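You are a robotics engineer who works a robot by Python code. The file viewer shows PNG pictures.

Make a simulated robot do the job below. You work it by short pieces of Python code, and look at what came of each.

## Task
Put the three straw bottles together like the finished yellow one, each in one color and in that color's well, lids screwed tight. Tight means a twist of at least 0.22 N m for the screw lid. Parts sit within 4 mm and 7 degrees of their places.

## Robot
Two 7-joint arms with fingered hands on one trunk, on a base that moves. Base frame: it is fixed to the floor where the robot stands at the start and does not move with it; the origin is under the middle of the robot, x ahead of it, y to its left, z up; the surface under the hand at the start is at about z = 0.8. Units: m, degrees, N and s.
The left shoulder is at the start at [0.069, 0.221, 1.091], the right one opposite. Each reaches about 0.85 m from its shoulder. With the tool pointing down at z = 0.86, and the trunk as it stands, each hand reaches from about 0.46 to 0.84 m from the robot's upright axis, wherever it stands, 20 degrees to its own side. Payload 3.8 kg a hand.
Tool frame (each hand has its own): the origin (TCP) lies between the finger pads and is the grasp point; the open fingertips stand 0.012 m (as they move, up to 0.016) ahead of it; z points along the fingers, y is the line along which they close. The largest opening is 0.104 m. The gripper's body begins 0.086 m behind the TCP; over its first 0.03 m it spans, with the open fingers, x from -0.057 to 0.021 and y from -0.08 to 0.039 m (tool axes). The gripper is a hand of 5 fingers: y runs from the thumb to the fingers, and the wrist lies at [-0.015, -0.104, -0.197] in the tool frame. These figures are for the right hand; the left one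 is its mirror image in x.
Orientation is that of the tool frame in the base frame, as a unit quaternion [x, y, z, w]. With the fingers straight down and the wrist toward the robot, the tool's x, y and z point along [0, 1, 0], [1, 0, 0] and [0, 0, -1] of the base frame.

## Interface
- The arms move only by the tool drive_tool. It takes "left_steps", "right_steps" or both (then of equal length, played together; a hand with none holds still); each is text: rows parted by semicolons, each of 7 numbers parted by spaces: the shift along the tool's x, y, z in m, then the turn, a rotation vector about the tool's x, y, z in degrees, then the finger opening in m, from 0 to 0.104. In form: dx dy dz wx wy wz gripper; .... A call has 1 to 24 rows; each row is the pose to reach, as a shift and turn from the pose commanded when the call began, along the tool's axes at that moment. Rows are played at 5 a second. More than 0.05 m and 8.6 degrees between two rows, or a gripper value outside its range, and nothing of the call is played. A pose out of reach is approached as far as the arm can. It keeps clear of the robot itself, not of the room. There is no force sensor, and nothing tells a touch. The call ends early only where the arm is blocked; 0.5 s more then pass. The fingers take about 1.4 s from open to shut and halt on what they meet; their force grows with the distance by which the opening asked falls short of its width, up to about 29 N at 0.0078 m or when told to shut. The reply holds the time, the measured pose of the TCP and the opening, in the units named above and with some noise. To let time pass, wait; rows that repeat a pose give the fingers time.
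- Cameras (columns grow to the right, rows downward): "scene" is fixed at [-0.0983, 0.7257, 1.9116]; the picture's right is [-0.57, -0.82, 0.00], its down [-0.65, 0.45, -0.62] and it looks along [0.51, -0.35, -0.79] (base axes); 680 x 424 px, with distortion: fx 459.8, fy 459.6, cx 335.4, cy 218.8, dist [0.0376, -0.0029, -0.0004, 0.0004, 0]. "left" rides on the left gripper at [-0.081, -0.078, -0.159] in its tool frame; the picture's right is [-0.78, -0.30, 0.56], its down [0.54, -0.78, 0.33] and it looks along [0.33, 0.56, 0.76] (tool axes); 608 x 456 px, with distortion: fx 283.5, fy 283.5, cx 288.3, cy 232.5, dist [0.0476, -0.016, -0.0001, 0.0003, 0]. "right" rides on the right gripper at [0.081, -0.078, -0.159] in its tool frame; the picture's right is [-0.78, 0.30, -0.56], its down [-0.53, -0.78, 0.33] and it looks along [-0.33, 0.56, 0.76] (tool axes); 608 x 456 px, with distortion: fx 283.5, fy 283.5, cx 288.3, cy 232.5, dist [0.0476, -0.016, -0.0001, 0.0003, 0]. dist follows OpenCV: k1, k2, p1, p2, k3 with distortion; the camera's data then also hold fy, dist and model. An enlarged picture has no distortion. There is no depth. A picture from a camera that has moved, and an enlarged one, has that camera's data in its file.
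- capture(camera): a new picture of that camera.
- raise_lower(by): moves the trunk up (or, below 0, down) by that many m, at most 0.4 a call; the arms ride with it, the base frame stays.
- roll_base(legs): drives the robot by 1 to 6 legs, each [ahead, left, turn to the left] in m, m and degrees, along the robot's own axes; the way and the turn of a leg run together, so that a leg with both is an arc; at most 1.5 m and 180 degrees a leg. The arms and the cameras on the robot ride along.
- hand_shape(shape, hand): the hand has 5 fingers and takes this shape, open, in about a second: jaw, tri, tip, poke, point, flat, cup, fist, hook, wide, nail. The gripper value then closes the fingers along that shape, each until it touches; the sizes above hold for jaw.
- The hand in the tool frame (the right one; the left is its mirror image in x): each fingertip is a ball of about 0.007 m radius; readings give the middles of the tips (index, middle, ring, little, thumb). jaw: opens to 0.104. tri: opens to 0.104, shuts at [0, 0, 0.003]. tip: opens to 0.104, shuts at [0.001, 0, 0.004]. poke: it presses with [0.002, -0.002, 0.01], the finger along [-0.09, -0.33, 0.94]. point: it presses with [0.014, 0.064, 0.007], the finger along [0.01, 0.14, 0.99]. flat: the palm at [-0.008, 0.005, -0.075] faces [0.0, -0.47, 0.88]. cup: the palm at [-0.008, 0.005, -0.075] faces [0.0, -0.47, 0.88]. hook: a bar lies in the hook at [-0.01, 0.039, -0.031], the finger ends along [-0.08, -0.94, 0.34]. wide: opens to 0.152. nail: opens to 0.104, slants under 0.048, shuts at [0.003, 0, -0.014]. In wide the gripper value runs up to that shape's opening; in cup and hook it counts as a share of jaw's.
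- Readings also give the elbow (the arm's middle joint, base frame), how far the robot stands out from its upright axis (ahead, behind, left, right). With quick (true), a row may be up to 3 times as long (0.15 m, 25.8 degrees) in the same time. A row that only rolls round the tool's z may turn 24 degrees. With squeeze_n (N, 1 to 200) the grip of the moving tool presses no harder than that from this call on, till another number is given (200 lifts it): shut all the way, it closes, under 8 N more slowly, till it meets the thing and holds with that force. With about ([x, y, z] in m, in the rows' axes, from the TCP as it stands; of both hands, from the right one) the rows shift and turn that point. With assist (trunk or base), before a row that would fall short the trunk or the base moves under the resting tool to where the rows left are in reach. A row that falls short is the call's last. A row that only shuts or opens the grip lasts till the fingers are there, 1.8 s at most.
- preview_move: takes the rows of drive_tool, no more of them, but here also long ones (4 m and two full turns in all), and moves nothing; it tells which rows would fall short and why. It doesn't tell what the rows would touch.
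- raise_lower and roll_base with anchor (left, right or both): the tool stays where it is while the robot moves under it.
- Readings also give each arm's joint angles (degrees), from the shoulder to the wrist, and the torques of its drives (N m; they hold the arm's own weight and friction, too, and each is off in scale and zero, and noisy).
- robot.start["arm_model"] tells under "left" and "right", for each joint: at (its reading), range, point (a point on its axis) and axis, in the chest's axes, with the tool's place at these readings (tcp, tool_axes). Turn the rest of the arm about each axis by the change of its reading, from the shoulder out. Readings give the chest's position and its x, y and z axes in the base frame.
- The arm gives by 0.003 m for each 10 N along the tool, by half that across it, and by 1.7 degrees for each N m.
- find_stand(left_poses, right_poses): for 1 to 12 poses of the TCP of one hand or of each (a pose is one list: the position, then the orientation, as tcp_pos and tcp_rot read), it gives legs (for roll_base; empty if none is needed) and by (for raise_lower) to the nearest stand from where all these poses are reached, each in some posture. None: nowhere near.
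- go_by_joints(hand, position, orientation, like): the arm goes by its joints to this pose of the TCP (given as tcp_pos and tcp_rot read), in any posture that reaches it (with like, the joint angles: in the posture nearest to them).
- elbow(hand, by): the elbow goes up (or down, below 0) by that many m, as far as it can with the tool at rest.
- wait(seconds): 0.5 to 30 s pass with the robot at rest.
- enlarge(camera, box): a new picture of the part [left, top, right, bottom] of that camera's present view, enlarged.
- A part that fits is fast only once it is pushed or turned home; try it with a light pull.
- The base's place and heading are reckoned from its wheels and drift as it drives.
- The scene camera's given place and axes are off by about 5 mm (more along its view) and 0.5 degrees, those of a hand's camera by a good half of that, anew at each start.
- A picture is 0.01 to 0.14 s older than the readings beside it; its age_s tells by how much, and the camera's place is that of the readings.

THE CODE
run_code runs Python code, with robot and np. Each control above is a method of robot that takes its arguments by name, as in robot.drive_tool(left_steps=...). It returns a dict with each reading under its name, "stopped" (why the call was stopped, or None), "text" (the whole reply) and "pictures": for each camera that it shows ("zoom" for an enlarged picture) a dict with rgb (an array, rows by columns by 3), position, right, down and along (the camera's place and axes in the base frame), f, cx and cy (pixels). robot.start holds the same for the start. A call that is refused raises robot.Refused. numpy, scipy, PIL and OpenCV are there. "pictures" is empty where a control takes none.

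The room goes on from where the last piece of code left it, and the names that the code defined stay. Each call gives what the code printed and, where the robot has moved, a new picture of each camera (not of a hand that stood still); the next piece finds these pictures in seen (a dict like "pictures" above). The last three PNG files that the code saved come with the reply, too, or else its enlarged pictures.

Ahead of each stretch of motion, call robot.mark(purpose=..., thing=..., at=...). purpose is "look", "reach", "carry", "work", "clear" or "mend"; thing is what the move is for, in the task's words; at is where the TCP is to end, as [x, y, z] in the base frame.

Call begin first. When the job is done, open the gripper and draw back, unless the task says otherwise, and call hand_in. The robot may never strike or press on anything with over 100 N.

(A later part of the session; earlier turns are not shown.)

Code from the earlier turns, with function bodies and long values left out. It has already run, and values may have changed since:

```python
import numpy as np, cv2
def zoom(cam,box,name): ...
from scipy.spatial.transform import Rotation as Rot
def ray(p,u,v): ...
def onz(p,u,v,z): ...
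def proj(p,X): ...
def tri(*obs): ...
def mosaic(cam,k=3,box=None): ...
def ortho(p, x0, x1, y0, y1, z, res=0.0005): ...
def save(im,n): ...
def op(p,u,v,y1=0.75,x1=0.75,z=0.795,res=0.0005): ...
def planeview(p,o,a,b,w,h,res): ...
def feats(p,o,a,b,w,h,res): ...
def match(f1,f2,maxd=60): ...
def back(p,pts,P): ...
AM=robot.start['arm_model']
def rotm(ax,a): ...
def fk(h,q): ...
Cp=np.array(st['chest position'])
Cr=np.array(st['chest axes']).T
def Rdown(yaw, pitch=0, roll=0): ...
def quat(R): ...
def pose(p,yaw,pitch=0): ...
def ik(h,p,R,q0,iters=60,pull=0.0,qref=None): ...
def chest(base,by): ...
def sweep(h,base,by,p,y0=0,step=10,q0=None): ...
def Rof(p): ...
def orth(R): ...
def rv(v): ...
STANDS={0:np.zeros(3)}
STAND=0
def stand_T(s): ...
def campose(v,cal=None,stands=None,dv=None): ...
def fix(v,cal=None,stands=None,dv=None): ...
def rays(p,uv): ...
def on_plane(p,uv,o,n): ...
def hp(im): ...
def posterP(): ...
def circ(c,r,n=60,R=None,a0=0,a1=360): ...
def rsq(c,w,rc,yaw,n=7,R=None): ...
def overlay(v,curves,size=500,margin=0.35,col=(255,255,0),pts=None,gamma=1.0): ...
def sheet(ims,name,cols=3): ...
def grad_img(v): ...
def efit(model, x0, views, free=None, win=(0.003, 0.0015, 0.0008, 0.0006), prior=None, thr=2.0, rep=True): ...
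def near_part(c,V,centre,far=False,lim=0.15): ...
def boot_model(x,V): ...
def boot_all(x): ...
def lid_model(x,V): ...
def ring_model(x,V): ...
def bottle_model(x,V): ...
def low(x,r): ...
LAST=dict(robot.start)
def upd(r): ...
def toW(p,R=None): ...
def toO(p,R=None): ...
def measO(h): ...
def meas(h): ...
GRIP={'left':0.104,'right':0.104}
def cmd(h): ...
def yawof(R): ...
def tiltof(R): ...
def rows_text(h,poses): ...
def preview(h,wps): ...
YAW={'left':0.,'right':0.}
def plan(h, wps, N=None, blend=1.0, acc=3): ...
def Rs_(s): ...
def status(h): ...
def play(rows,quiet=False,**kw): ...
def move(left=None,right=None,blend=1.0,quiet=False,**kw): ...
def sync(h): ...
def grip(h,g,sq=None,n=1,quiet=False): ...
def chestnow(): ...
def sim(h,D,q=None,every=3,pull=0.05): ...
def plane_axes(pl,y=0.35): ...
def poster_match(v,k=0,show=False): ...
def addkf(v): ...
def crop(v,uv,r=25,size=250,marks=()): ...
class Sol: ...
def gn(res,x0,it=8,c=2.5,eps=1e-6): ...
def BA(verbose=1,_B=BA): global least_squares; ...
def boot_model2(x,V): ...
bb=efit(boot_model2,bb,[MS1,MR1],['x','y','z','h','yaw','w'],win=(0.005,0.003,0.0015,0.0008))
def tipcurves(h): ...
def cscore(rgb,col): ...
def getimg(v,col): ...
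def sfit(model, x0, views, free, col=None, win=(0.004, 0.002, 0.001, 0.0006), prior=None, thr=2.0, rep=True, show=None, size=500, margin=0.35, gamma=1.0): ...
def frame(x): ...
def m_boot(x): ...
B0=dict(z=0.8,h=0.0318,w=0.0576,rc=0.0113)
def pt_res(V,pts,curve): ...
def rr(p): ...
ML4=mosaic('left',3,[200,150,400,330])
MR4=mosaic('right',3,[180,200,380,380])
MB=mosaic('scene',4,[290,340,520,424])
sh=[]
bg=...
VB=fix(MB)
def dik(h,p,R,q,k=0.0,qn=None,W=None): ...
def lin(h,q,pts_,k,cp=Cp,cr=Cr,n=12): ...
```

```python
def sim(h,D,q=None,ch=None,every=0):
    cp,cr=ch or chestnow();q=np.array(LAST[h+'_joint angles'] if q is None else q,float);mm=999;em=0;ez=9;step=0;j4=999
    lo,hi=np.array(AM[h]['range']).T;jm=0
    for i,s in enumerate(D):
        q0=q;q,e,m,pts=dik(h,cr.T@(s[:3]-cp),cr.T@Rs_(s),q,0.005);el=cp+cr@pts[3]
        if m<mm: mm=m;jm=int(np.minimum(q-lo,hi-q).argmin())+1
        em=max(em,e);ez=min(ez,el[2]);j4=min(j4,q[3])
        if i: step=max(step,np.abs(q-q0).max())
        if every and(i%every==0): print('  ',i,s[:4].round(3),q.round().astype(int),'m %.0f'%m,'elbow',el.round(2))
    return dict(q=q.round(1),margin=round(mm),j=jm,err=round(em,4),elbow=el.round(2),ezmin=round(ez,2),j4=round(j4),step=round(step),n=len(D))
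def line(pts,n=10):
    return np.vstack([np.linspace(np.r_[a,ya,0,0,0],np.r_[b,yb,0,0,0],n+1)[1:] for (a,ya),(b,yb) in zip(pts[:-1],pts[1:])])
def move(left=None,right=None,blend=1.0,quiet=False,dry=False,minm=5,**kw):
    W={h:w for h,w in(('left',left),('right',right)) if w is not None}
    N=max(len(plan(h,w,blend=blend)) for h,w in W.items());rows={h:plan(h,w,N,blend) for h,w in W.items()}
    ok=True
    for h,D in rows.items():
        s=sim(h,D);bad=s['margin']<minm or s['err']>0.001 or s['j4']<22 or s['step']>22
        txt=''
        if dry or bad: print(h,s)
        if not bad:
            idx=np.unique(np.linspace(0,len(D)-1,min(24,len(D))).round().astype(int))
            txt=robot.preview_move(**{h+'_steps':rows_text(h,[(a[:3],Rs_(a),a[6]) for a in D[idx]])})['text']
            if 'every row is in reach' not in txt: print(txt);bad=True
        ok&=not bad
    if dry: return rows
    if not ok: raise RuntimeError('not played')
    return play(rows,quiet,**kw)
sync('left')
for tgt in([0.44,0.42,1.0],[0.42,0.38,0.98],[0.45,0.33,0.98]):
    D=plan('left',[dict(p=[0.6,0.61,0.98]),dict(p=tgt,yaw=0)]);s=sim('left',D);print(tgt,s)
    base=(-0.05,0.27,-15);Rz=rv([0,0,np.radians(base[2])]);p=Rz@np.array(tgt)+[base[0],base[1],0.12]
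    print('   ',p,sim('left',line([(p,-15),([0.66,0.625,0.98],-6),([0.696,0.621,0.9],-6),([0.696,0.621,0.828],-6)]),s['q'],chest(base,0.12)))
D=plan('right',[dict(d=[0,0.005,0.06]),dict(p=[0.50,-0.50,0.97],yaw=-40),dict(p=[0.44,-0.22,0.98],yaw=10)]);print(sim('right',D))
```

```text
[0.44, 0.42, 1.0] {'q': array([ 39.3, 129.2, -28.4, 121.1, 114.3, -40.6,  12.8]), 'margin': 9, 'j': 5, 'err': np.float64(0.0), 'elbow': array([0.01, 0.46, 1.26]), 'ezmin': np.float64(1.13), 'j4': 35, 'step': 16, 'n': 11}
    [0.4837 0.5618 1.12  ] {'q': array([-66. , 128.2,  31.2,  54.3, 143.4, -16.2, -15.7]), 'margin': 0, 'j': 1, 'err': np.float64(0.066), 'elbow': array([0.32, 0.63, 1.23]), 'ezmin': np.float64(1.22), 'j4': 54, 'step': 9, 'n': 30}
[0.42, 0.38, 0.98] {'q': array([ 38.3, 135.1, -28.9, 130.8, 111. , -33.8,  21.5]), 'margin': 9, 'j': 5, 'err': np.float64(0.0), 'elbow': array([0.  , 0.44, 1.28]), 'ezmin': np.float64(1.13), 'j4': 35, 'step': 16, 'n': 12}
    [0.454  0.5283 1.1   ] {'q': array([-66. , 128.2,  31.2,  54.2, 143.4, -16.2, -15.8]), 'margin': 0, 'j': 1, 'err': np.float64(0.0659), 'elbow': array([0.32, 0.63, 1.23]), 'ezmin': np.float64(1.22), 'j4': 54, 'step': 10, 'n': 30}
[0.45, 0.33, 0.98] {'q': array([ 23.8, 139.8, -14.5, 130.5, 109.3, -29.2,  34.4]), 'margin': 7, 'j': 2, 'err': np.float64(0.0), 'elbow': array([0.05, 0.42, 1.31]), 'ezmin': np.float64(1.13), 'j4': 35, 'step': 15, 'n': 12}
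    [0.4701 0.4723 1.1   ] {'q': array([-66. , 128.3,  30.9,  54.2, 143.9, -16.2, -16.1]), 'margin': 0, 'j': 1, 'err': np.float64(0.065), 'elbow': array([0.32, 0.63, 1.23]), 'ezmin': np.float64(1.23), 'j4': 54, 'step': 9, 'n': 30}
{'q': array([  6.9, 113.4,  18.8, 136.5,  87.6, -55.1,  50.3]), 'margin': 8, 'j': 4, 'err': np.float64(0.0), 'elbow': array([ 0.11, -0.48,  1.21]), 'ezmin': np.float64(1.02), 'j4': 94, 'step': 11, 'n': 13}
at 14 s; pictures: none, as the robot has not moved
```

```python
def ikall(h,p,R,ch=None,n=60,seed=0):
    cp,cr=ch or chestnow();lo,hi=np.array(AM[h]['range']).T;rng=np.random.default_rng(seed);out=[]
    for i in range(n):
        q0=np.array([40,45,-40,90,30,-60,20])+rng.normal(size=7)*[45,35,45,20,45,15,45]
        q,e,m,pts=ik(h,cr.T@(np.array(p)-cp),cr.T@R,np.clip(q0,lo+5,hi-5),40)
        if e<1e-3 and m>3 and q[5]<0: out.append((q,m,cp+cr@pts[3]))
    return sorted(out,key=lambda a:a[2][2])
def jpath(h,q0,q1,ch=None,n=9):
    cp,cr=ch or chestnow()
    for t in np.linspace(0,1,n):
        p,R,pts,_=fk(h,np.array(q0)*(1-t)+np.array(q1)*t);print('  tcp',(cp+cr@p).round(2),'z',(cr@R)[:,2].round(2),'elbow',(cp+cr@pts[3]).round(2))
ch=chest((0,0,0),0.12)
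S=ikall('left',[0.46,0.46,1.10],Rdown(0),ch)
for q,m,el in S[::4]: print(q.round(),round(m),el.round(2))
base=(-0.05,0.27,-15);Rz=rv([0,0,np.radians(base[2])]);p=Rz@np.array([0.46,0.46,1.10])+[base[0],base[1],0]
for q,m,el in S[::4]:
    if q[1]<90: print(q.round(),sim('left',line([(p,-15),([0.68,0.625,0.98],-6),([0.696,0.621,0.9],-6),([0.696,0.621,0.828],-6)]),q,chest(base,0.12)))
q=[s for s in S if s[0][1]<70][-1][0];jpath('left',LAST['left_joint angles'],q,ch)
```

```text
[  33.   43.   30.  113.   49. -111.   -4.] 4 [0.17 0.43 1.03]
[  31.   46.   29.  113.   53. -108.   -2.] 7 [0.15 0.44 1.04]
[ 17.  61.  31. 113.  66. -95.   6.] 20 [0.1  0.48 1.08]
[  5.  68.  37. 113.  72. -88.   9.] 27 [0.08 0.5  1.12]
[ -0.  70.  40. 113.  74. -85.  10.] 30 [0.07 0.5  1.13]
[-10.  74.  47. 113.  77. -82.  11.] 31 [0.06 0.51 1.15]
[-38.  78.  70. 113.  82. -74.  12.] 28 [0.05 0.51 1.18]
[100. 102. -73. 113.  88. -67.  13.] 31 [0.04 0.51 1.22]
[ 87. 103. -63. 113.  90. -64.  13.] 31 [0.03 0.51 1.23]
[ 67. 106. -47. 113.  95. -59.  13.] 31 [0.03 0.51 1.26]
[ 52. 112. -37. 113. 100. -52.  11.] 31 [0.03 0.5  1.3 ]
[ 42. 118. -32. 113. 107. -45.   9.] 29 [0.03 0.49 1.33]
[  33.   43.   30.  113.   49. -111.   -4.] {'q': array([ 46.1,  33.6,   6.6,  53.1,  33.6, -58.7, -17.8]), 'margin': 7, 'j': 6, 'err': np.float64(0.0), 'elbow': array([0.27, 0.58, 1.03]), 'ezmin': np.float64(1.03), 'j4': 53, 'step': 6, 'n': 30}
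[  31.   46.   29.  113.   53. -108.   -2.] {'q': array([ 45.9,  35.5,   3. ,  53.1,  36.5, -57.7, -16.1]), 'margin': 10, 'j': 6, 'err': np.float64(0.0), 'elbow': array([0.27, 0.59, 1.03]), 'ezmin': np.float64(1.03), 'j4': 53, 'step': 6, 'n': 30}
[ 17.  61.  31. 113.  66. -95.   6.] {'q': array([ 46.9,  44. , -13.6,  53.1,  49. , -52.5,  -9.3]), 'margin': 23, 'j': 6, 'err': np.float64(0.0), 'elbow': array([0.27, 0.62, 1.05]), 'ezmin': np.float64(1.05), 'j4': 53, 'step': 6, 'n': 30}
[  5.  68.  37. 113.  72. -88.   9.] {'q': array([ 49.2,  48.5, -24.2,  53.1,  56.2, -49.1,  -5.9]), 'margin': 31, 'j': 6, 'err': np.float64(0.0), 'elbow': array([0.27, 0.63, 1.07]), 'ezmin': np.float64(1.07), 'j4': 53, 'step': 21, 'n': 30}
[ -0.  70.  40. 113.  74. -85.  10.] {'q': array([-66. , 128.1,  31.5,  54.3, 142.9, -16.3, -15.5]), 'margin': 0, 'j': 1, 'err': np.float64(0.0668), 'elbow': array([0.32, 0.63, 1.23]), 'ezmin': np.float64(1.14), 'j4': 54, 'step': 10, 'n': 30}
[-10.  74.  47. 113.  77. -82.  11.] {'q': array([-66. , 128. ,  31.7,  54.3, 142.4, -16.3, -15.2]), 'margin': 0, 'j': 1, 'err': np.float64(0.0677), 'elbow': array([0.32, 0.63, 1.23]), 'ezmin': np.float64(1.16), 'j4': 54, 'step': 7, 'n': 30}
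[-38.  78.  70. 113.  82. -74.  12.] {'q': array([-66. , 127.9,  31.9,  54.3, 142. , -16.4, -14.9]), 'margin': 0, 'j': 1, 'err': np.float64(0.0684), 'elbow': array([0.32, 0.63, 1.23]), 'ezmin': np.float64(1.19), 'j4': 54, 'step': 6, 'n': 30}
  tcp [0.63 0.61 1.01] z [ 0.  0. -1.] elbow [0.25 0.45 1.25]
  tcp [0.58 0.61 1.01] z [-0.09 -0.08 -0.99] elbow [0.22 0.47 1.26]
  tcp [0.55 0.59 1.01] z [-0.16 -0.14 -0.98] elbow [0.19 0.49 1.26]
  tcp [0.51 0.57 1.01] z [-0.21 -0.17 -0.96] elbow [0.15 0.5  1.25]
  tcp [0.49 0.54 1.02] z [-0.24 -0.18 -0.95] elbow [0.12 0.51 1.24]
  tcp [0.48 0.52 1.03] z [-0.24 -0.15 -0.96] elbow [0.1  0.51 1.22]
  tcp [0.47 0.5  1.05] z [-0.2  -0.11 -0.97] elbow [0.08 0.51 1.19]
  tcp [0.46 0.48 1.07] z [-0.12 -0.06 -0.99] elbow [0.08 0.51 1.16]
  tcp [0.46 0.46 1.1 ] z [-0. -0. -1.] elbow [0.08 0.5  1.13]
at 14 s; pictures: none, as the robot has not moved
```

```python
robot.mark(purpose='carry',thing='blue boot',at=[0.245,0.33,0.835])
r=upd(robot.raise_lower(by=0.14));print(r['text']);sync('left');sync('right')
```

```text
clock: 16.3
left_tcp_pos: [0.614, 0.6143, 1.0982]
left_tcp_rot: [0.716, 0.695, 0.042, 0.038]
left_grip_width: 0.0775
left_shape: tri
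left_fingertips: [[-0.0075, 0.046, 0.0042], [0.0092, 0.0463, 0.004], [0.0252, -0.0066, -0.0553], [0.0355, -0.0082, -0.0615], [0.0003, -0.0472, 0.0036]]
left_joint angles: [-66.8, 130.6, 30.8, 24.8, 165.1, -51.4, -47.2]
left_joint torques: [21.01, 5.35, 2.66, -6.06, 0.25, 0.59, -0.04]
left_elbow: [0.2218, 0.4332, 1.2894]
right_tcp_pos: [0.5302, -0.5522, 0.9685]
right_tcp_rot: [0.944, 0.331, 0.001, -0.001]
right_grip_width: 0.0513
right_shape: tri
right_fingertips: [[0.0085, 0.0318, 0.0035], [-0.009, 0.0318, 0.0036], [-0.0254, -0.0052, -0.0651], [-0.0371, -0.0048, -0.0706], [-0.0002, -0.0355, 0.0027]]
right_joint angles: [30.1, 54.4, -10.3, 82.7, 26.7, -80.4, 50.3]
right_joint torques: [14.58, 11.56, 4.76, 3.45, -0.52, 0.33, 0.17]
right_elbow: [0.1308, -0.4559, 1.099]
trunk travel left (down, up): [-0.315, 0.141]
robot x, y, heading: [-0.0001, 0.0027, -0.1]
stands out: [0.682, 0.316, 0.684, 0.614]
chest position: [-0.0137, 0.0001, 1.2431]
chest axes: [[0.9985, 0.0, -0.0548], [0.0, 1.0, 0.0], [0.0548, 0.0, 0.9985]]
the left hand was carried 0.012 m aside
at 16 s; pictures: scene, right, left
```

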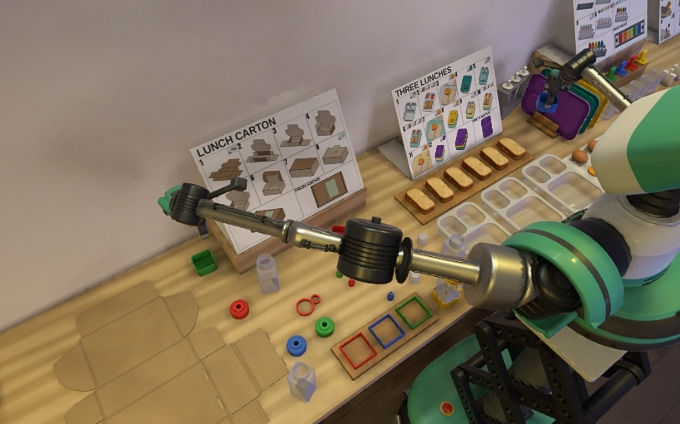

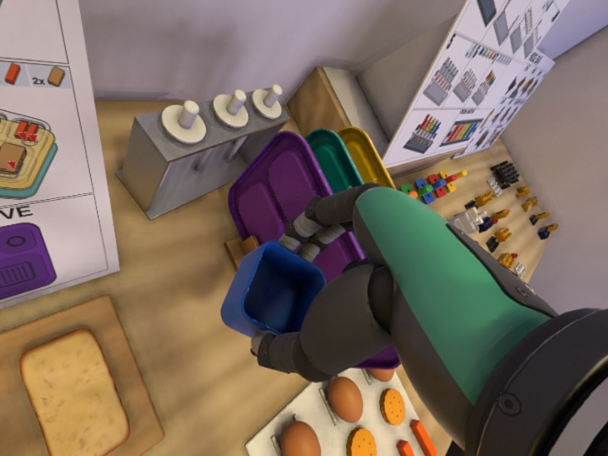

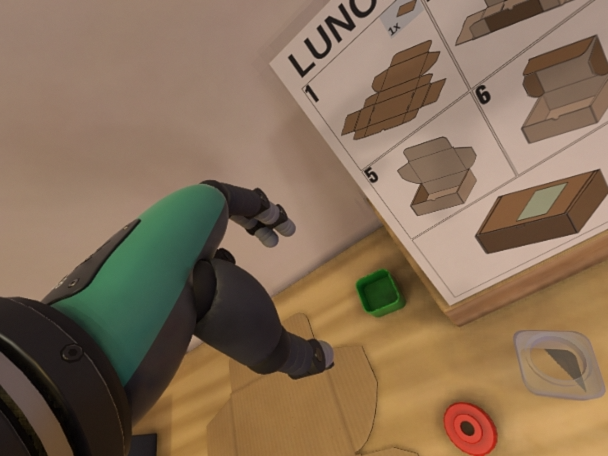

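```python
ML5=mosaic('left',3,[260,0,608,456]);print(addkf(ML5));XP=BA()
MS5=mosaic('scene',6,[180,235,260,330])
bg=sfit(m_boot,dict(bg,**B0),[ML5,MS5],['x','y','z','yaw'],'green')
CH={0:(Cp.copy(),Cr.copy()),0.14:(np.array(LAST['chest position']),orth(np.array(LAST['chest axes']).T))}
def chest(base,by):
    ks=sorted(CH);P=np.array([CH[k][0] for k in ks]);A=np.array([np.arctan2(-CH[k][1][2,0],CH[k][1][0,0]) for k in ks])
    p=np.array([np.interp(by,ks,P[:,i]) for i in range(3)]);p[2]+=max(0,by-ks[-1]);R=rv([0,np.interp(by,ks,A),0])
    Rz=rv([0,0,np.radians(base[2])]);return Rz@p+[base[0],base[1],0],Rz@R
def rel(base,p): return rv([0,0,np.radians(base[2])])@np.array(p)+[base[0],base[1],0]
G=(-0.01,0.25,-20);A1=(-0.06,0.25,0)
tl=[0.50,0.50,1.08]
S=ikall('left',tl,Rdown(10))
for q,m,el in S[::3]:
    if q[1]<70: print(q.round(),sim('left',line([(rel(G,tl),-10),([0.69,0.621,0.98],-6),([0.696,0.621,0.9],-6),([0.696,0.621,0.828],-6)]),q,chest(G,0.14)))
print(rel(G,tl))
for tr,yr in(([0.42,-0.2,1.03],20),([0.45,-0.15,1.03],45)):
    D=plan('right',[dict(p=[0.50,-0.47,1.02],yaw=-35),dict(p=tr,yaw=yr)]);s=sim('right',D);print(s)
    for y in(0,90): print('   ',y,sim('right',line([(rel(A1,tr),yr),([0.25,0.33,1.0],y),([0.245,0.333,0.835],y)]),s['q'],chest(A1,0.14)))
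```

```text
[65, 0]
kf 0 left st 0 post 0 94 rms 0.1 dv [0.38 0.06 0.02] [0.03 0.02 0.  ]
kf 1 right st 0 post 0 30 rms 0.15 dv [-0.1   0.09 -0.25] [ 0.02 -0.03  0.09]
kf 3 left st 0 post 0 65 rms 0.15 dv [-0.46  0.03  0.09] [-0.05 -0.   -0.01]
kf 1 right st 0 post 1 24 rms 0.22 dv [-0.1   0.09 -0.25] [ 0.02 -0.03  0.09]
kf 2 right st 0 post 1 42 rms 0.16 dv [ 0.12 -0.18  0.14] [ 0.01  0.03 -0.11]
sb1 [ 0.7028 -0.616   0.8053] [2.2, 1.8]
scene [-1.4 -1.2  6.4] [0.16 0.19 0.34] sd [1.7 1.6 2.2] [0.06 0.07 0.08]
left [-1.6  0.4 -1.5] [-0.16  0.32 -0.05] sd [1.4 1.3 1.5] [0.09 0.08 0.09]
right [-0.8 -1.   1.5] [0.08 0.04 0.19] sd [1.2 1.1 1.4] [0.08 0.09 0.1 ]
planes 0.6109 [29.9998 -0.0404] 0.6559 [30.2191 -0.1746] {}
x 0.6982±0.1, y 0.6216±0.0, z 0.7989±0.2, yaw -6.0±0.2 | inl 108/114
[  40.   25.   28.   95.   17. -104.  -17.] {'q': array([ 35.5,  25.9,  33. ,  52.3,  19.4, -60.3, -31.4]), 'margin': 13, 'j': 6, 'err': np.float64(0.0), 'elbow': array([0.29, 0.53, 1.04]), 'ezmin': np.float64(1.04), 'j4': 52, 'step': 3, 'n': 30}
[  46.   16.   34.   95.    5. -106.  -26.] {'q': array([ 39.6,  21.1,  43. ,  52.3,  10.4, -61.7, -37.5]), 'margin': 11, 'j': 6, 'err': np.float64(0.0), 'elbow': array([0.3 , 0.51, 1.04]), 'ezmin': np.float64(1.04), 'j4': 52, 'step': 3, 'n': 30}
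[  51.   10.   40.   95.   -5. -106.  -34.] {'q': array([ 43.4,  17.7,  51.2,  52.3,   3. , -62.2, -42.5]), 'margin': 11, 'j': 6, 'err': np.float64(0.0), 'elbow': array([0.31, 0.49, 1.05]), 'ezmin': np.float64(1.05), 'j4': 52, 'step': 3, 'n': 30}
[  52.    8.   41.   95.   -6. -106.  -36.] {'q': array([ 44.1,  17.2,  52.6,  52.3,   1.7, -62.2, -43.3]), 'margin': 11, 'j': 6, 'err': np.float64(0.0), 'elbow': array([0.31, 0.49, 1.05]), 'ezmin': np.float64(1.05), 'j4': 52, 'step': 3, 'n': 30}
[ 29.  47.  15.  95.  42. -94.   1.] {'q': array([ 29.7,  38.2,  10.6,  52.3,  38.9, -54.5, -19.2]), 'margin': 23, 'j': 6, 'err': np.float64(0.0), 'elbow': array([0.27, 0.58, 1.05]), 'ezmin': np.float64(1.05), 'j4': 52, 'step': 3, 'n': 30}
[ 25.  61.   7.  95.  55. -84.  10.] {'q': array([ 29. ,  45.8,  -3.6,  52.3,  50.1, -49.7, -13. ]), 'margin': 33, 'j': 6, 'err': np.float64(0.0), 'elbow': array([0.27, 0.6 , 1.07]), 'ezmin': np.float64(1.07), 'j4': 52, 'step': 3, 'n': 30}
[0.6309 0.5488 1.08  ]
{'q': array([ 23.1,  55.4, -15.8, 133. ,  52.7, -83.7,  26. ]), 'margin': 11, 'j': 4, 'err': np.float64(0.0), 'elbow': array([ 0.11, -0.46,  1.09]), 'ezmin': np.float64(1.09), 'j4': 85, 'step': 8, 'n': 12}
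    0 {'q': array([ 36.2,  13.2, -84.6, 111.9,  -2.7, -98.4,  84.3]), 'margin': 0, 'j': 6, 'err': np.float64(0.0471), 'elbow': array([ 0.13, -0.01,  1.  ]), 'ezmin': np.float64(1.0), 'j4': 112, 'step': 6, 'n': 20}
    90 {'q': array([ 31.7,  23.5, -63.2, 108.2,  52. , -65.5, -26.2]), 'margin': 9, 'j': 4, 'err': np.float64(0.0), 'elbow': array([ 0.11, -0.06,  1.  ]), 'ezmin': np.float64(1.0), 'j4': 108, 'step': 5, 'n': 20}
{'q': array([ 35.8,  46.2, -25.3, 120.1,  63.5, -82.5,   0.2]), 'margin': 22, 'j': 4, 'err': np.float64(0.0), 'elbow': array([ 0.16, -0.42,  1.08]), 'ezmin': np.float64(1.08), 'j4': 85, 'step': 8, 'n': 15}
    0 {'q': array([ 33.6,  12.9, -82.6, 111.9,  -4.8, -98.2,  82. ]), 'margin': 0, 'j': 6, 'err': np.float64(0.0485), 'elbow': array([ 0.12, -0.01,  0.99]), 'ezmin': np.float64(0.99), 'j4': 112, 'step': 9, 'n': 20}
    90 {'q': array([ 31.3,  23.3, -62.7, 108.2,  51.8, -65.8, -26.4]), 'margin': 19, 'j': 4, 'err': np.float64(0.0), 'elbow': array([ 0.11, -0.06,  1.  ]), 'ezmin': np.float64(1.0), 'j4': 108, 'step': 4, 'n': 20}
at 16 s; pictures: 181_zoom.png, 182_zoom.png, 183_zoom.png
```

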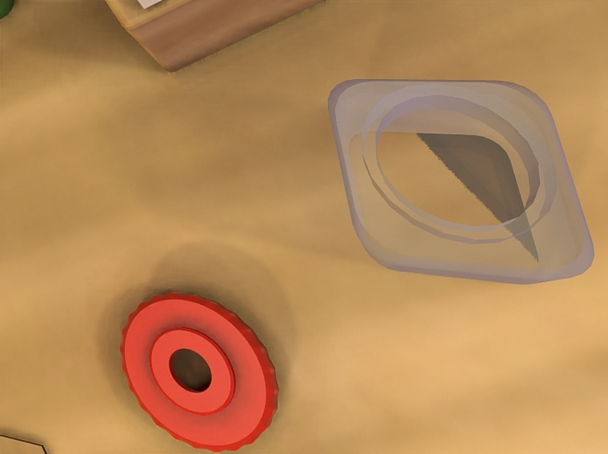

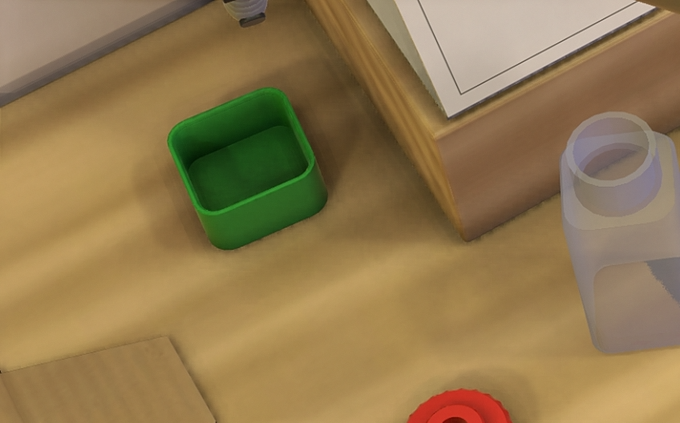

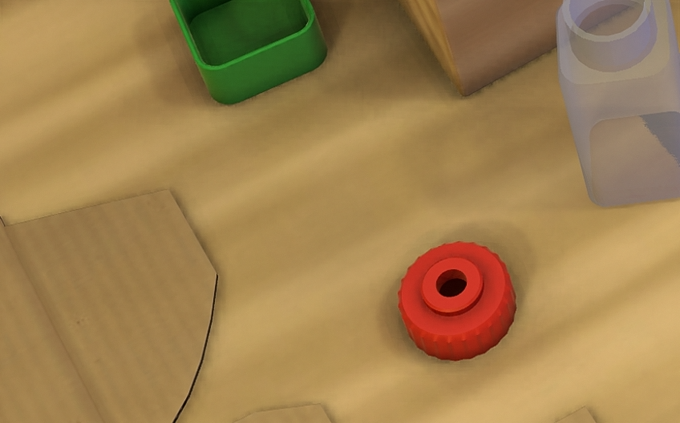

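```python
def seg_clear(a,b,c):
    # lowest height of the segment's axis within 0.07 m (horizontally) of c
    t=np.linspace(0,1,40)[:,None];P=a*(1-t)+b*t;d=np.linalg.norm(P[:,:2]-c,axis=1);return P[d<0.07,2].min().round(3) if (d<0.07).any() else None
A1=(-0.08,0.25,0);G=(-0.025,0.25,-20)
for by in(0.14,0.2):
  ch=chest(A1,by)
  for q,m,el in ikall('right',[0.245,0.333,0.835],Rdown(90),ch)[::5]:
    P=[ch[0]+ch[1]@a for a in fk('right',q)[2]];print(by,q.round(),round(m),el.round(2),seg_clear(P[3],P[5],[0.236,0.135]))
ch=chest(A1,0.14)
for q,m,el in ikall('right',rel(A1,[0.45,-0.15,1.03]),Rdown(45),ch)[::5]:
    print(q.round(),el.round(2),sim('right',line([(rel(A1,[0.45,-0.15,1.03]),45),([0.25,0.33,1.0],90),([0.245,0.333,0.835],90)]),q,ch))
for by in(0.14,0.2):
    ch=chest(A1,by);print(by,[(q.round(),el.round(2)) for q,m,el in ikall('left',[0.5515,0.255,0.828],Rdown(-42.5),ch,20)[::6]])
```

```text
0.14 [ 10.   2. -36. 105.  34. -85. -49.] 25 [0.   0.04 0.95] 1.006
0.14 [ 19.  12. -46. 105.  44. -77. -40.] 35 [ 0.04 -0.01  0.97] 1.006
0.14 [ 22.  15. -50. 105.  46. -75. -37.] 38 [ 0.06 -0.02  0.97] 1.007
0.14 [ 26.  18. -54. 105.  50. -71. -33.] 39 [ 0.07 -0.04  0.99] 1.011
0.14 [ 28.  19. -56. 105.  51. -70. -32.] 39 [ 0.08 -0.04  0.99] 1.013
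0.14 [ 30.  21. -59. 105.  52. -68. -31.] 39 [ 0.09 -0.05  1.  ] 1.016
0.14 [ 34.  23. -63. 105.  55. -65. -28.] 39 [ 0.1  -0.06  1.01] 1.021
0.14 [ 46.  27. -75. 105.  61. -56. -22.] 39 [ 0.14 -0.08  1.04] 1.034
0.14 [ 54.  28. -85. 105.  65. -50. -18.] 39 [ 0.16 -0.08  1.07] 1.037
0.14 [  73.   27. -105.  105.   72.  -36.  -10.] 39 [ 0.2  -0.08  1.14] 1.043
0.14 [  91.   19. -124.  105.   79.  -21.   -1.] 23 [ 0.23 -0.04  1.21] 1.051
0.2 [  8.   2. -36.  96.  35. -77. -55.] 25 [-0.01  0.03  1.01] 1.026
0.2 [ 15.  10. -45.  96.  42. -71. -47.] 33 [ 0.03 -0.    1.02] 1.028
0.2 [ 19.  14. -51.  96.  46. -67. -43.] 37 [ 0.04 -0.02  1.03] 1.031
0.2 [ 24.  17. -56.  96.  49. -64. -40.] 40 [ 0.06 -0.03  1.04] 1.033
0.2 [ 24.  18. -57.  96.  49. -63. -39.] 41 [ 0.06 -0.04  1.04] 1.033
0.2 [ 29.  20. -62.  96.  53. -60. -36.] 43 [ 0.08 -0.05  1.05] 1.034
0.2 [ 35.  23. -69.  96.  56. -55. -32.] 46 [ 0.1  -0.06  1.07] 1.036
0.2 [ 46.  25. -82.  96.  62. -47. -26.] 48 [ 0.14 -0.07  1.1 ] 1.039
0.2 [ 55.  26. -92.  96.  65. -41. -21.] 48 [ 0.16 -0.07  1.13] 1.042
0.2 [  68.   23. -108.   96.   71.  -30.  -14.] 39 [ 0.2  -0.06  1.18] 1.047
0.2 [  84.   16. -126.   96.   76.  -16.   -3.] 21 [ 0.23 -0.03  1.24] 1.058
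[  26.    8.   -1.  120.   35. -110.  -23.] [ 0.08 -0.01  0.99] {'q': array([ 11.7,   4.2, -37.9, 104.6,  36.6, -83.5, -46.8]), 'margin': 5, 'j': 6, 'err': np.float64(0.0), 'elbow': array([0.01, 0.03, 0.96]), 'ezmin': np.float64(0.96), 'j4': 105, 'step': 3, 'n': 20}
[ 28.  29. -12. 120.  52. -96.  -8.] [ 0.08 -0.11  1.02] {'q': array([ 22.9,  15.6, -50.6, 104.6,  47.2, -74. , -36. ]), 'margin': 19, 'j': 6, 'err': np.float64(0.0), 'elbow': array([ 0.06, -0.03,  0.98]), 'ezmin': np.float64(0.98), 'j4': 105, 'step': 3, 'n': 20}
[ 30.  36. -17. 120.  57. -91.  -5.] [ 0.08 -0.13  1.04] {'q': array([ 26.5,  18.3, -54.6, 104.6,  49.9, -71. , -33.2]), 'margin': 21, 'j': 4, 'err': np.float64(0.0), 'elbow': array([ 0.07, -0.04,  0.99]), 'ezmin': np.float64(0.99), 'j4': 105, 'step': 3, 'n': 20}
[ 33.  41. -20. 120.  60. -87.  -2.] [ 0.08 -0.15  1.06] {'q': array([ 29.3,  20.1, -57.7, 104.6,  51.7, -68.7, -31.3]), 'margin': 21, 'j': 4, 'err': np.float64(0.0), 'elbow': array([ 0.08, -0.05,  0.99]), 'ezmin': np.float64(0.99), 'j4': 105, 'step': 3, 'n': 20}
[ 37.  48. -27. 120.  65. -81.   1.] [ 0.08 -0.18  1.09] {'q': array([ 34. ,  22.6, -62.8, 104.6,  54.6, -65.1, -28.3]), 'margin': 21, 'j': 4, 'err': np.float64(0.0), 'elbow': array([ 0.1 , -0.06,  1.01]), 'ezmin': np.float64(1.01), 'j4': 105, 'step': 4, 'n': 20}
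[ 42.  53. -34. 120.  68. -76.   3.] [ 0.08 -0.2   1.11] {'q': array([ 38. ,  24.3, -67. , 104.6,  56.8, -62.1, -26. ]), 'margin': 21, 'j': 4, 'err': np.float64(0.0), 'elbow': array([ 0.11, -0.07,  1.02]), 'ezmin': np.float64(1.02), 'j4': 105, 'step': 4, 'n': 20}
[ 45.  56. -38. 120.  70. -73.   4.] [ 0.08 -0.2   1.12] {'q': array([ 40.4,  25.1, -69.6, 104.6,  58. , -60.3, -24.7]), 'margin': 21, 'j': 4, 'err': np.float64(0.0), 'elbow': array([ 0.12, -0.07,  1.03]), 'ezmin': np.float64(1.03), 'j4': 105, 'step': 4, 'n': 20}
[ 55.  61. -50. 120.  73. -67.   7.] [ 0.08 -0.22  1.16] {'q': array([ 46.9,  26.9, -76.5, 104.6,  61.2, -55.6, -21.5]), 'margin': 21, 'j': 4, 'err': np.float64(0.0), 'elbow': array([ 0.14, -0.08,  1.05]), 'ezmin': np.float64(1.05), 'j4': 105, 'step': 4, 'n': 20}
[ 72.  66. -69. 120.  78. -59.   9.] [ 0.08 -0.23  1.2 ] {'q': array([ 58.6,  28.2, -89. , 104.6,  66.2, -47.1, -16.1]), 'margin': 21, 'j': 4, 'err': np.float64(0.0), 'elbow': array([ 0.17, -0.08,  1.09]), 'ezmin': np.float64(1.09), 'j4': 105, 'step': 5, 'n': 20}
[ 92.  67. -91. 120.  82. -52.  10.] [ 0.09 -0.23  1.24] {'q': array([  72.6,   26.8, -103.9,  104.6,   71.7,  -36.6,  -10.1]), 'margin': 21, 'j': 4, 'err': np.float64(0.0), 'elbow': array([ 0.2 , -0.08,  1.14]), 'ezmin': np.float64(1.14), 'j4': 105, 'step': 5, 'n': 20}
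[-34. 134.  25. 120. 109. -21.   5.] [ 0.09 -0.17  1.39] {'q': array([-66. , 147. ,  47.6, 112.5,  67.8, -12.1,  17. ]), 'margin': 0, 'j': 2, 'err': np.float64(0.2116), 'elbow': array([ 0.19, -0.11,  1.31]), 'ezmin': np.float64(1.31), 'j4': 112, 'step': 6, 'n': 20}
0.14 [(array([ 48.,  -7., -16.,  45.,  24., -57., -32.]), array([0.17, 0.43, 1.06])), (array([ 54.,   3., -44.,  45.,  47., -50., -20.]), array([0.19, 0.47, 1.07])), (array([ 61.,   8., -64.,  45.,  63., -44., -15.]), array([0.2 , 0.49, 1.1 ])), (array([ 73.,  11., -94.,  45.,  88., -34., -10.]), array([0.22, 0.5 , 1.14]))]
0.2 [(array([ 54., -10., -12.,  22.,  27., -43., -41.]), array([0.19, 0.41, 1.14])), (array([ 57.,  -5., -39.,  22.,  51., -40., -36.]), array([0.19, 0.43, 1.15])), (array([ 60.,  -3., -59.,  22.,  68., -37., -33.]), array([0.2 , 0.43, 1.15])), (array([ 65.,  -1., -87.,  22.,  96., -31., -31.]), array([0.2 , 0.44, 1.17]))]
at 16 s; pictures: none, as the robot has not moved
```

```python
def ikq(h,p,R,q0,ch=None):
    cp,cr=ch or chestnow();q,e,m,pts=ik(h,cr.T@(np.array(p)-cp),cr.T@R,q0,80);assert e<1e-3,e;return q
def gbj(h,p,yaw,q0,dry=False):
    q=ikq(h,p,Rdown(yaw),q0);print(q.round());jpath(h,LAST[h+'_joint angles'],q,n=6)
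    if dry: return
    pO,RO=toO(p,Rdown(yaw))
    r=upd(robot.go_by_joints(hand=h,position=[float(a) for a in pO],orientation=quat(RO),like=[float(a) for a in q]));YAW[h]=yaw;sync(h);status(h);print(r['stopped'])
robot.mark(purpose='carry',thing='blue boot',at=[0.245,0.333,0.835])
gbj('right',[0.45,-0.15,1.04],45,[60,62,-55,120,75,-65,8])
robot.mark(purpose='mend',thing='green boot',at=[0.698,0.622,0.828])
gbj('left',[0.48,0.55,1.09],12,[27,55,10,95,50,-88,6])
```

```text
[ 61.  63. -54. 120.  76. -66.   8.]
  tcp [ 0.53 -0.55  0.97] z [ 0.  0. -1.] elbow [ 0.13 -0.46  1.1 ]
  tcp [ 0.56 -0.46  1.  ] z [ 0.03  0.01 -1.  ] elbow [ 0.14 -0.46  1.11]
  tcp [ 0.57 -0.37  1.02] z [ 0.03  0.01 -1.  ] elbow [ 0.15 -0.46  1.13]
  tcp [ 0.55 -0.28  1.04] z [ 0.03  0.   -1.  ] elbow [ 0.16 -0.46  1.14]
  tcp [ 0.51 -0.21  1.04] z [ 0.02 -0.   -1.  ] elbow [ 0.16 -0.47  1.16]
  tcp [ 0.45 -0.15  1.04] z [ 0. -0. -1.] elbow [ 0.17 -0.47  1.17]
right p [ 0.45   -0.1494  1.0399] yaw 44.8 tilt [ 0.3 -0.2] err mm [0. 0. 0.] g 0.0508 
   q [58.7, 61.9, -52.0, 120.5, 74.9, -67.0, 7.6] tq [14.07, 3.19, 6.08, 0.19, 0.09, 0.61, 0.14] elbow [0.166, -0.4683, 1.164]
None
[ 24.  58.  17.  91.  52. -88.   2.]
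  tcp [0.61 0.61 1.1 ] z [ 0.12  0.01 -0.99] elbow [0.22 0.43 1.29]
  tcp [0.5  0.67 1.11] z [-0.03 -0.03 -1.  ] elbow [0.15 0.48 1.31]
  tcp [0.42 0.69 1.08] z [-0.15 -0.1  -0.98] elbow [0.09 0.5  1.29]
  tcp [0.39 0.66 1.04] z [-0.2  -0.13 -0.97] elbow [0.05 0.51 1.23]
  tcp [0.42 0.61 1.04] z [-0.16 -0.09 -0.98] elbow [0.06 0.5  1.16]
  tcp [0.48 0.55 1.09] z [ 0.  0. -1.] elbow [0.1  0.47 1.11]
left p [0.4804 0.5487 1.0897] yaw 11.9 tilt [ 0.2 -0.1] err mm [0. 0. 0.] g 0.0775 
   q [21.7, 61.2, 15.3, 91.0, 55.6, -85.5, 3.8] tq [12.45, 14.69, 6.13, 3.24, -0.03, 0.85, -0.15] elbow [0.0937, 0.4821, 1.1249]
None
at 21 s; pictures: scene, right, left
```

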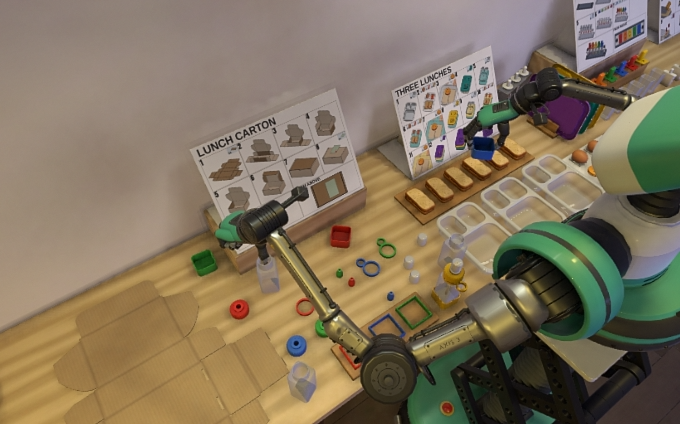

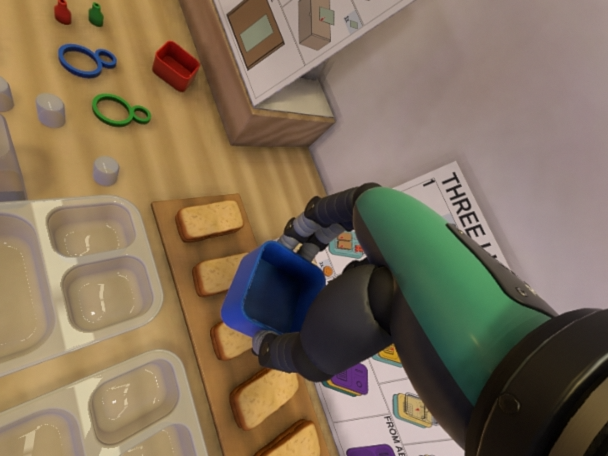

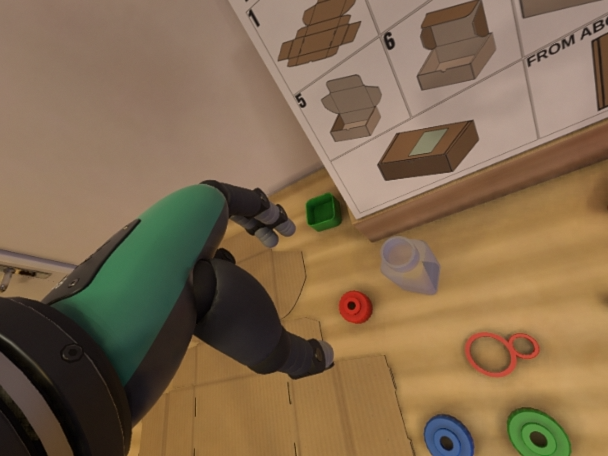

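```python
ML6=mosaic('left',3,[220,0,608,456]);MR6=mosaic('right',3,[0,0,608,456]);MS7=mosaic('scene',6,[320,225,490,370])
print(addkf(ML6),addkf(MR6));XP=BA()
save(zoom('scene',[420,245,480,315],'a.png'),'a.png')
def odo(): return np.array(LAST['robot x, y, heading'],float)
def baseW():
    o=odo();p=toW([o[0],o[1],0]);return np.array([p[0],p[1],o[2]+np.degrees(STANDS[STAND][2])])
def drive(*targets):
    global STAND
    b=baseW();legs=[]
    for t in targets:
        d=rv([0,0,-np.radians(b[2])])[:2,:2]@(np.array(t[:2])-b[:2]);th=np.radians(t[2]-b[2])
        V=np.eye(2) if abs(th)<1e-4 else np.array([[np.sin(th),-(1-np.cos(th))],[1-np.cos(th),np.sin(th)]])/th
        a=np.linalg.solve(V,d);legs.append([round(float(a[0]),4),round(float(a[1]),4),round(float(np.degrees(th)),2)]);b=np.array(t,float)
    b0=baseW();r=upd(robot.roll_base(legs=legs));n=max(STANDS)+1;STANDS[n]=STANDS[STAND].copy();STAND=n
    for h in('left','right'): YAW[h]+=baseW()[2]-b0[2];sync(h)
    print(legs,r['stopped'],'base',baseW(),[l for l in r['text'].split('\n') if ':' not in l],LAST['clock'])
robot.mark(purpose='mend',thing='green boot',at=[0.698,0.622,0.828])
drive(G);status('left');status('right')
```

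```text
[59, 0] [15, 31]
kf 0 left st 0 post 0 94 rms 0.1 dv [-0.13 -0.04  0.03] [-0.    0.04  0.01]
kf 1 right st 0 post 0 30 rms 0.15 dv [-0.25 -0.31 -0.1 ] [ 0.01 -0.    0.08]
kf 3 left st 0 post 0 65 rms 0.15 dv [-0.8  -0.13  0.17] [-0.08 -0.   -0.01]
kf 4 left st 0 post 0 59 rms 0.11 dv [ 0.92  0.4  -0.09] [ 0.08  0.   -0.  ]
kf 5 right st 0 post 0 15 rms 0.18 dv [-0.05  0.23  0.4 ] [0.03 0.05 0.05]
kf 1 right st 0 post 1 24 rms 0.22 dv [-0.25 -0.31 -0.1 ] [ 0.01 -0.    0.08]
kf 2 right st 0 post 1 42 rms 0.18 dv [ 0.3  -0.12 -0.41] [-0.06  0.02 -0.19]
kf 5 right st 0 post 1 31 rms 0.15 dv [-0.05  0.23  0.4 ] [0.03 0.05 0.05]
sb1 [ 0.7045 -0.6193  0.8035] [2.1, 1.8]
scene [-0.9 -1.5  6.5] [0.2  0.17 0.41] sd [1.5 1.4 2. ] [0.05 0.06 0.07]
left [-1.6 -0.9 -1.3] [-0.1   0.26 -0.01] sd [1.2 1.1 1.3] [0.08 0.07 0.07]
right [-0.3 -1.2  1.8] [0.14 0.08 0.27] sd [0.9 0.7 1.2] [0.07 0.07 0.08]
planes 0.6117 [29.9325 -0.0839] 0.6568 [30.0347 -0.1232] {}
[[-0.068, 0.2404, -19.9]] None base [ -0.0308   0.2431 -19.5   ] [] 23.8
left p [0.6061 0.5995 1.0912] yaw -7.5 tilt [0.1 0.2] err mm [0. 0. 0.] g 0.0775 
   q [21.8, 61.3, 15.2, 91.0, 55.6, -85.5, 3.7] tq [12.32, 13.49, 5.45, 3.83, -0.13, 0.82, -0.05] elbow [0.2201, 0.6659, 1.1248]
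right p [ 0.3446 -0.0496  1.0394] yaw 25.3 tilt [0.2 0. ] err mm [0. 0. 0.] g 0.0507 
   q [58.4, 61.9, -52.1, 120.3, 74.8, -66.7, 7.5] tq [13.8, 3.99, 5.91, 0.13, 0.12, 0.71, 0.14] elbow [-0.03, -0.2536, 1.1702]
at 24 s; pictures: scene, right, left, a.png
```

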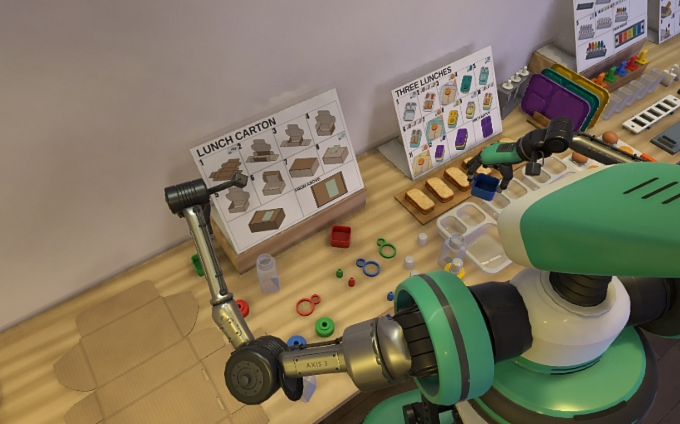

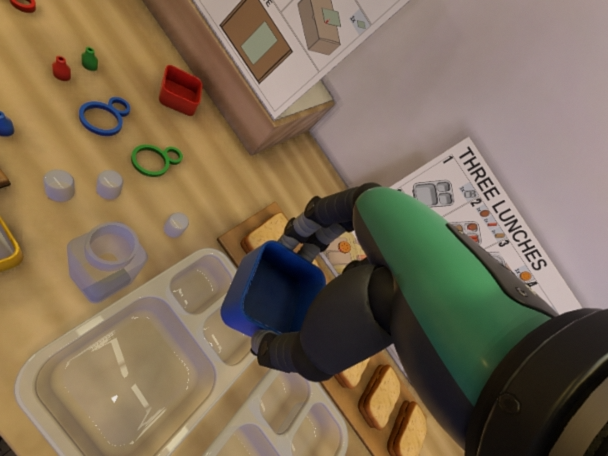

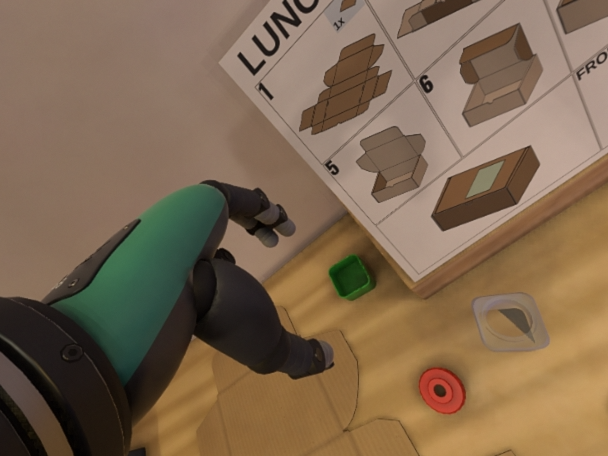

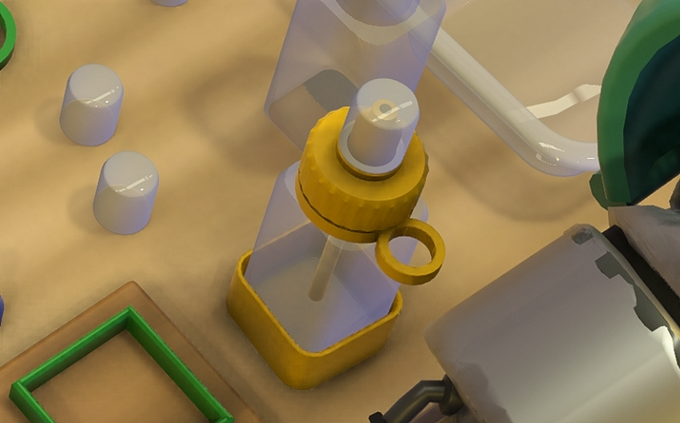

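```python
ML7=mosaic('left',3,[220,0,608,456]);MR7=mosaic('right',3,[0,0,608,330])
print(addkf(ML7),addkf(MR7));XP=BA(0)
bg=sfit(m_boot,dict(bg,**B0),[ML7],['x','y','yaw'],'green')
sfit(m_boot,dict(bg,**B0),[ML5,MS5,ML7,ML6],['x','y','z','yaw'],'green')
sh=[]
def m_bootnear(x):
    c,R=frame(x);C=[rsq(c+R@[0,0,z],x['w'],x['rc'],x['yaw'],R=R) for z in(0.0005,x['h']-0.0005)];return [([a[8:45] for a in C],1)]
yb=sfit(m_bootnear,dict(B0,x=0.235,y=0.137,yaw=0),[MS7],['x','y','yaw'],'yellow',show=sh)
V=fix(MS7);cy=np.array([yb['x'],yb['y'],0.8])
im=overlay(MS7,[circ(cy+[0,0,0.107],0.0246),circ(cy+[-0.0355,0,0.113],0.0135),circ(cy+[0,0,0.132],0.0246),circ(cy+[0,0,0.137],0.0135),circ(cy+[0,0,0.168],0.0125),rsq(cy,0.0576,0.0113,yb['yaw'])],1000,0.1)
save(im,'a.png')
```

```text
[68, 0] [16, 45]
scene [-0.9 -1.3  6.7] [0.21 0.18 0.41] sd [1.5 1.4 2. ] [0.05 0.06 0.07]
left [-1.7 -0.9 -1.3] [-0.1   0.28 -0.01] sd [1.2 1.1 1.3] [0.07 0.06 0.07]
right [-0.4 -1.2  1.5] [0.16 0.1  0.24] sd [0.9 0.7 1.2] [0.06 0.06 0.07]
planes 0.6114 [29.9265 -0.0883] 0.6565 [30.007  -0.1502] {1: (array([ 0.0007, -0.0012]), 0.17)}
x 0.6993±0.1, y 0.6207±0.1, yaw -6.0±0.3 | inl 45/57
x 0.6993±0.1, y 0.6208±0.0, z 0.7996±0.1, yaw -6.0±0.1 | inl 206/228
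x 0.2358±0.1, y 0.1372±0.1, yaw -5.6±0.3 | inl 32/37
at 24 s; pictures: a.png
```

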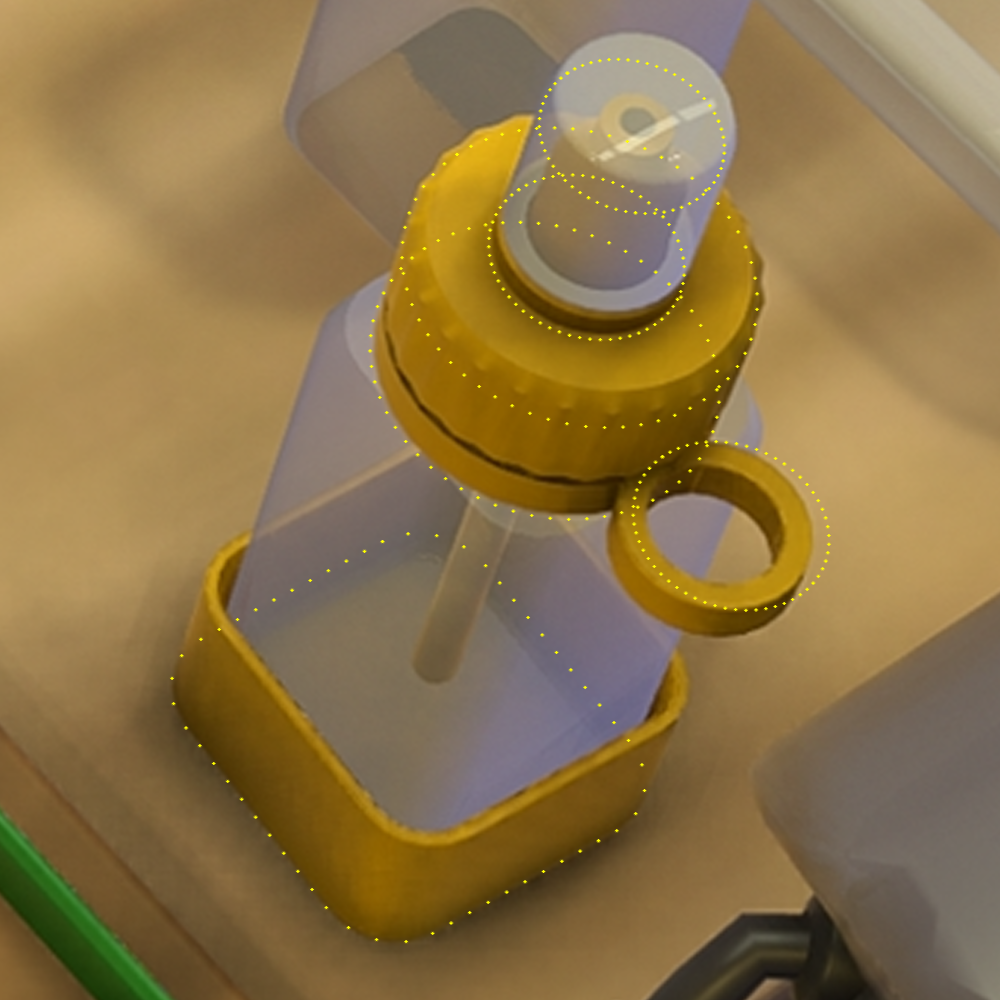

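```python
def ydir(y): return np.array([np.cos(np.radians(y)),np.sin(np.radians(y)),0])
def gpos(x,z,yaw,oy=0.003,ox=0.0): return np.array([x['x'],x['y'],z])+oy*ydir(yaw)+ox*ydir(yaw+90)
sync('left');g=gpos(bg,0.8275,-6)
move(left=[dict(p=g+[-0.015,0.003,0.13],yaw=-6,tilt=(0,0),g=0.082),dict(p=g+[0,0,0.06],v=0.035),dict(p=g,v=0.016)])
```

```text
left p [0.7037 0.6211 0.8252] yaw -6.3 tilt [-0.2 -0.2] err mm [ 1.5  0.7 -2.3] g 0.0808 
   q [44.0, 40.7, -4.0, 33.2, 48.2, -47.3, -25.3] tq [19.02, 9.6, 2.72, 5.7, 0.07, 0.76, -0.1] elbow [0.29, 0.565, 1.0928]
at 27 s; pictures: scene, left
```

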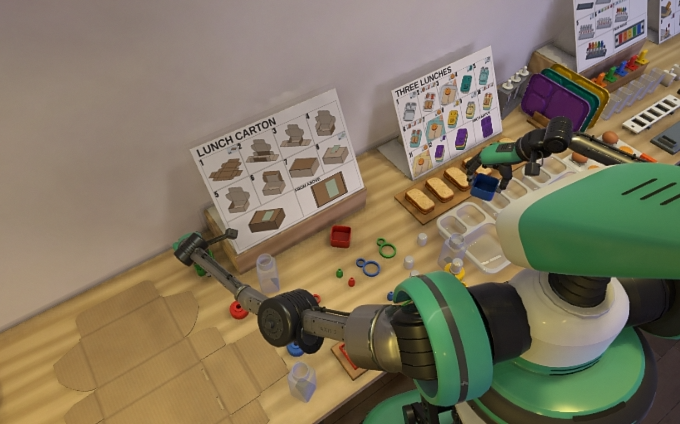

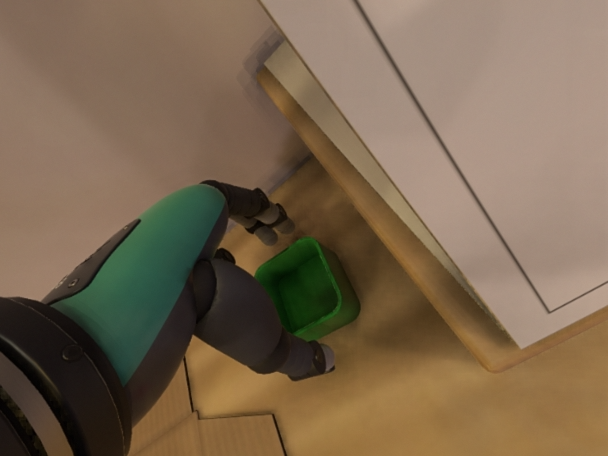

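```python
def close(h,g,sq,d=(0,0,0),n=4):
    D=plan(h,[dict(d=np.array(d,float))],N=n);D[:,6]=np.linspace(GRIP[h],g,len(D)+1)[1:]
    D=np.vstack([D,D[-1:]]);play({h:D},squeeze_n=sq);print('   tips',np.array(LAST[h+'_fingertips'])[[0,1,4]].tolist())
close('left',0.045,12,d=(0,0,0.002))
robot.mark(purpose='carry',thing='green boot',at=[0.245,0.243,0.835])
move(left=[dict(d=[0,0,0.05],v=0.025),dict(p=[0.66,0.635,0.98]),dict(p=[0.53,0.52,1.01],yaw=-25)])
```

```text
left p [0.703  0.621  0.8283] yaw -6.3 tilt [-0.2 -0.1] err mm [ 0.8  0.6 -1.2] g 0.0529 
   q [43.6, 40.9, -4.0, 34.2, 48.1, -47.6, -24.7] tq [18.09, 10.3, 2.64, 6.28, 0.12, 0.75, -0.08] elbow [0.2909, 0.5672, 1.0906]
   tips [[-0.0086, 0.0355, 0.0036], [0.0089, 0.034, 0.0034], [0.0, -0.033, 0.0031]]
left p [0.5308 0.5216 1.0082] yaw -25.0 tilt [-0.3 -0.3] err mm [ 0.8  1.6 -1.8] g 0.0528 
   q [-3.1, 51.7, 26.6, 110.9, 59.9, -79.9, -3.8] tq [10.42, 12.72, 5.82, 4.07, 0.11, 0.75, -0.16] elbow [0.1557, 0.665, 1.0692]
at 32 s; pictures: scene, left
```

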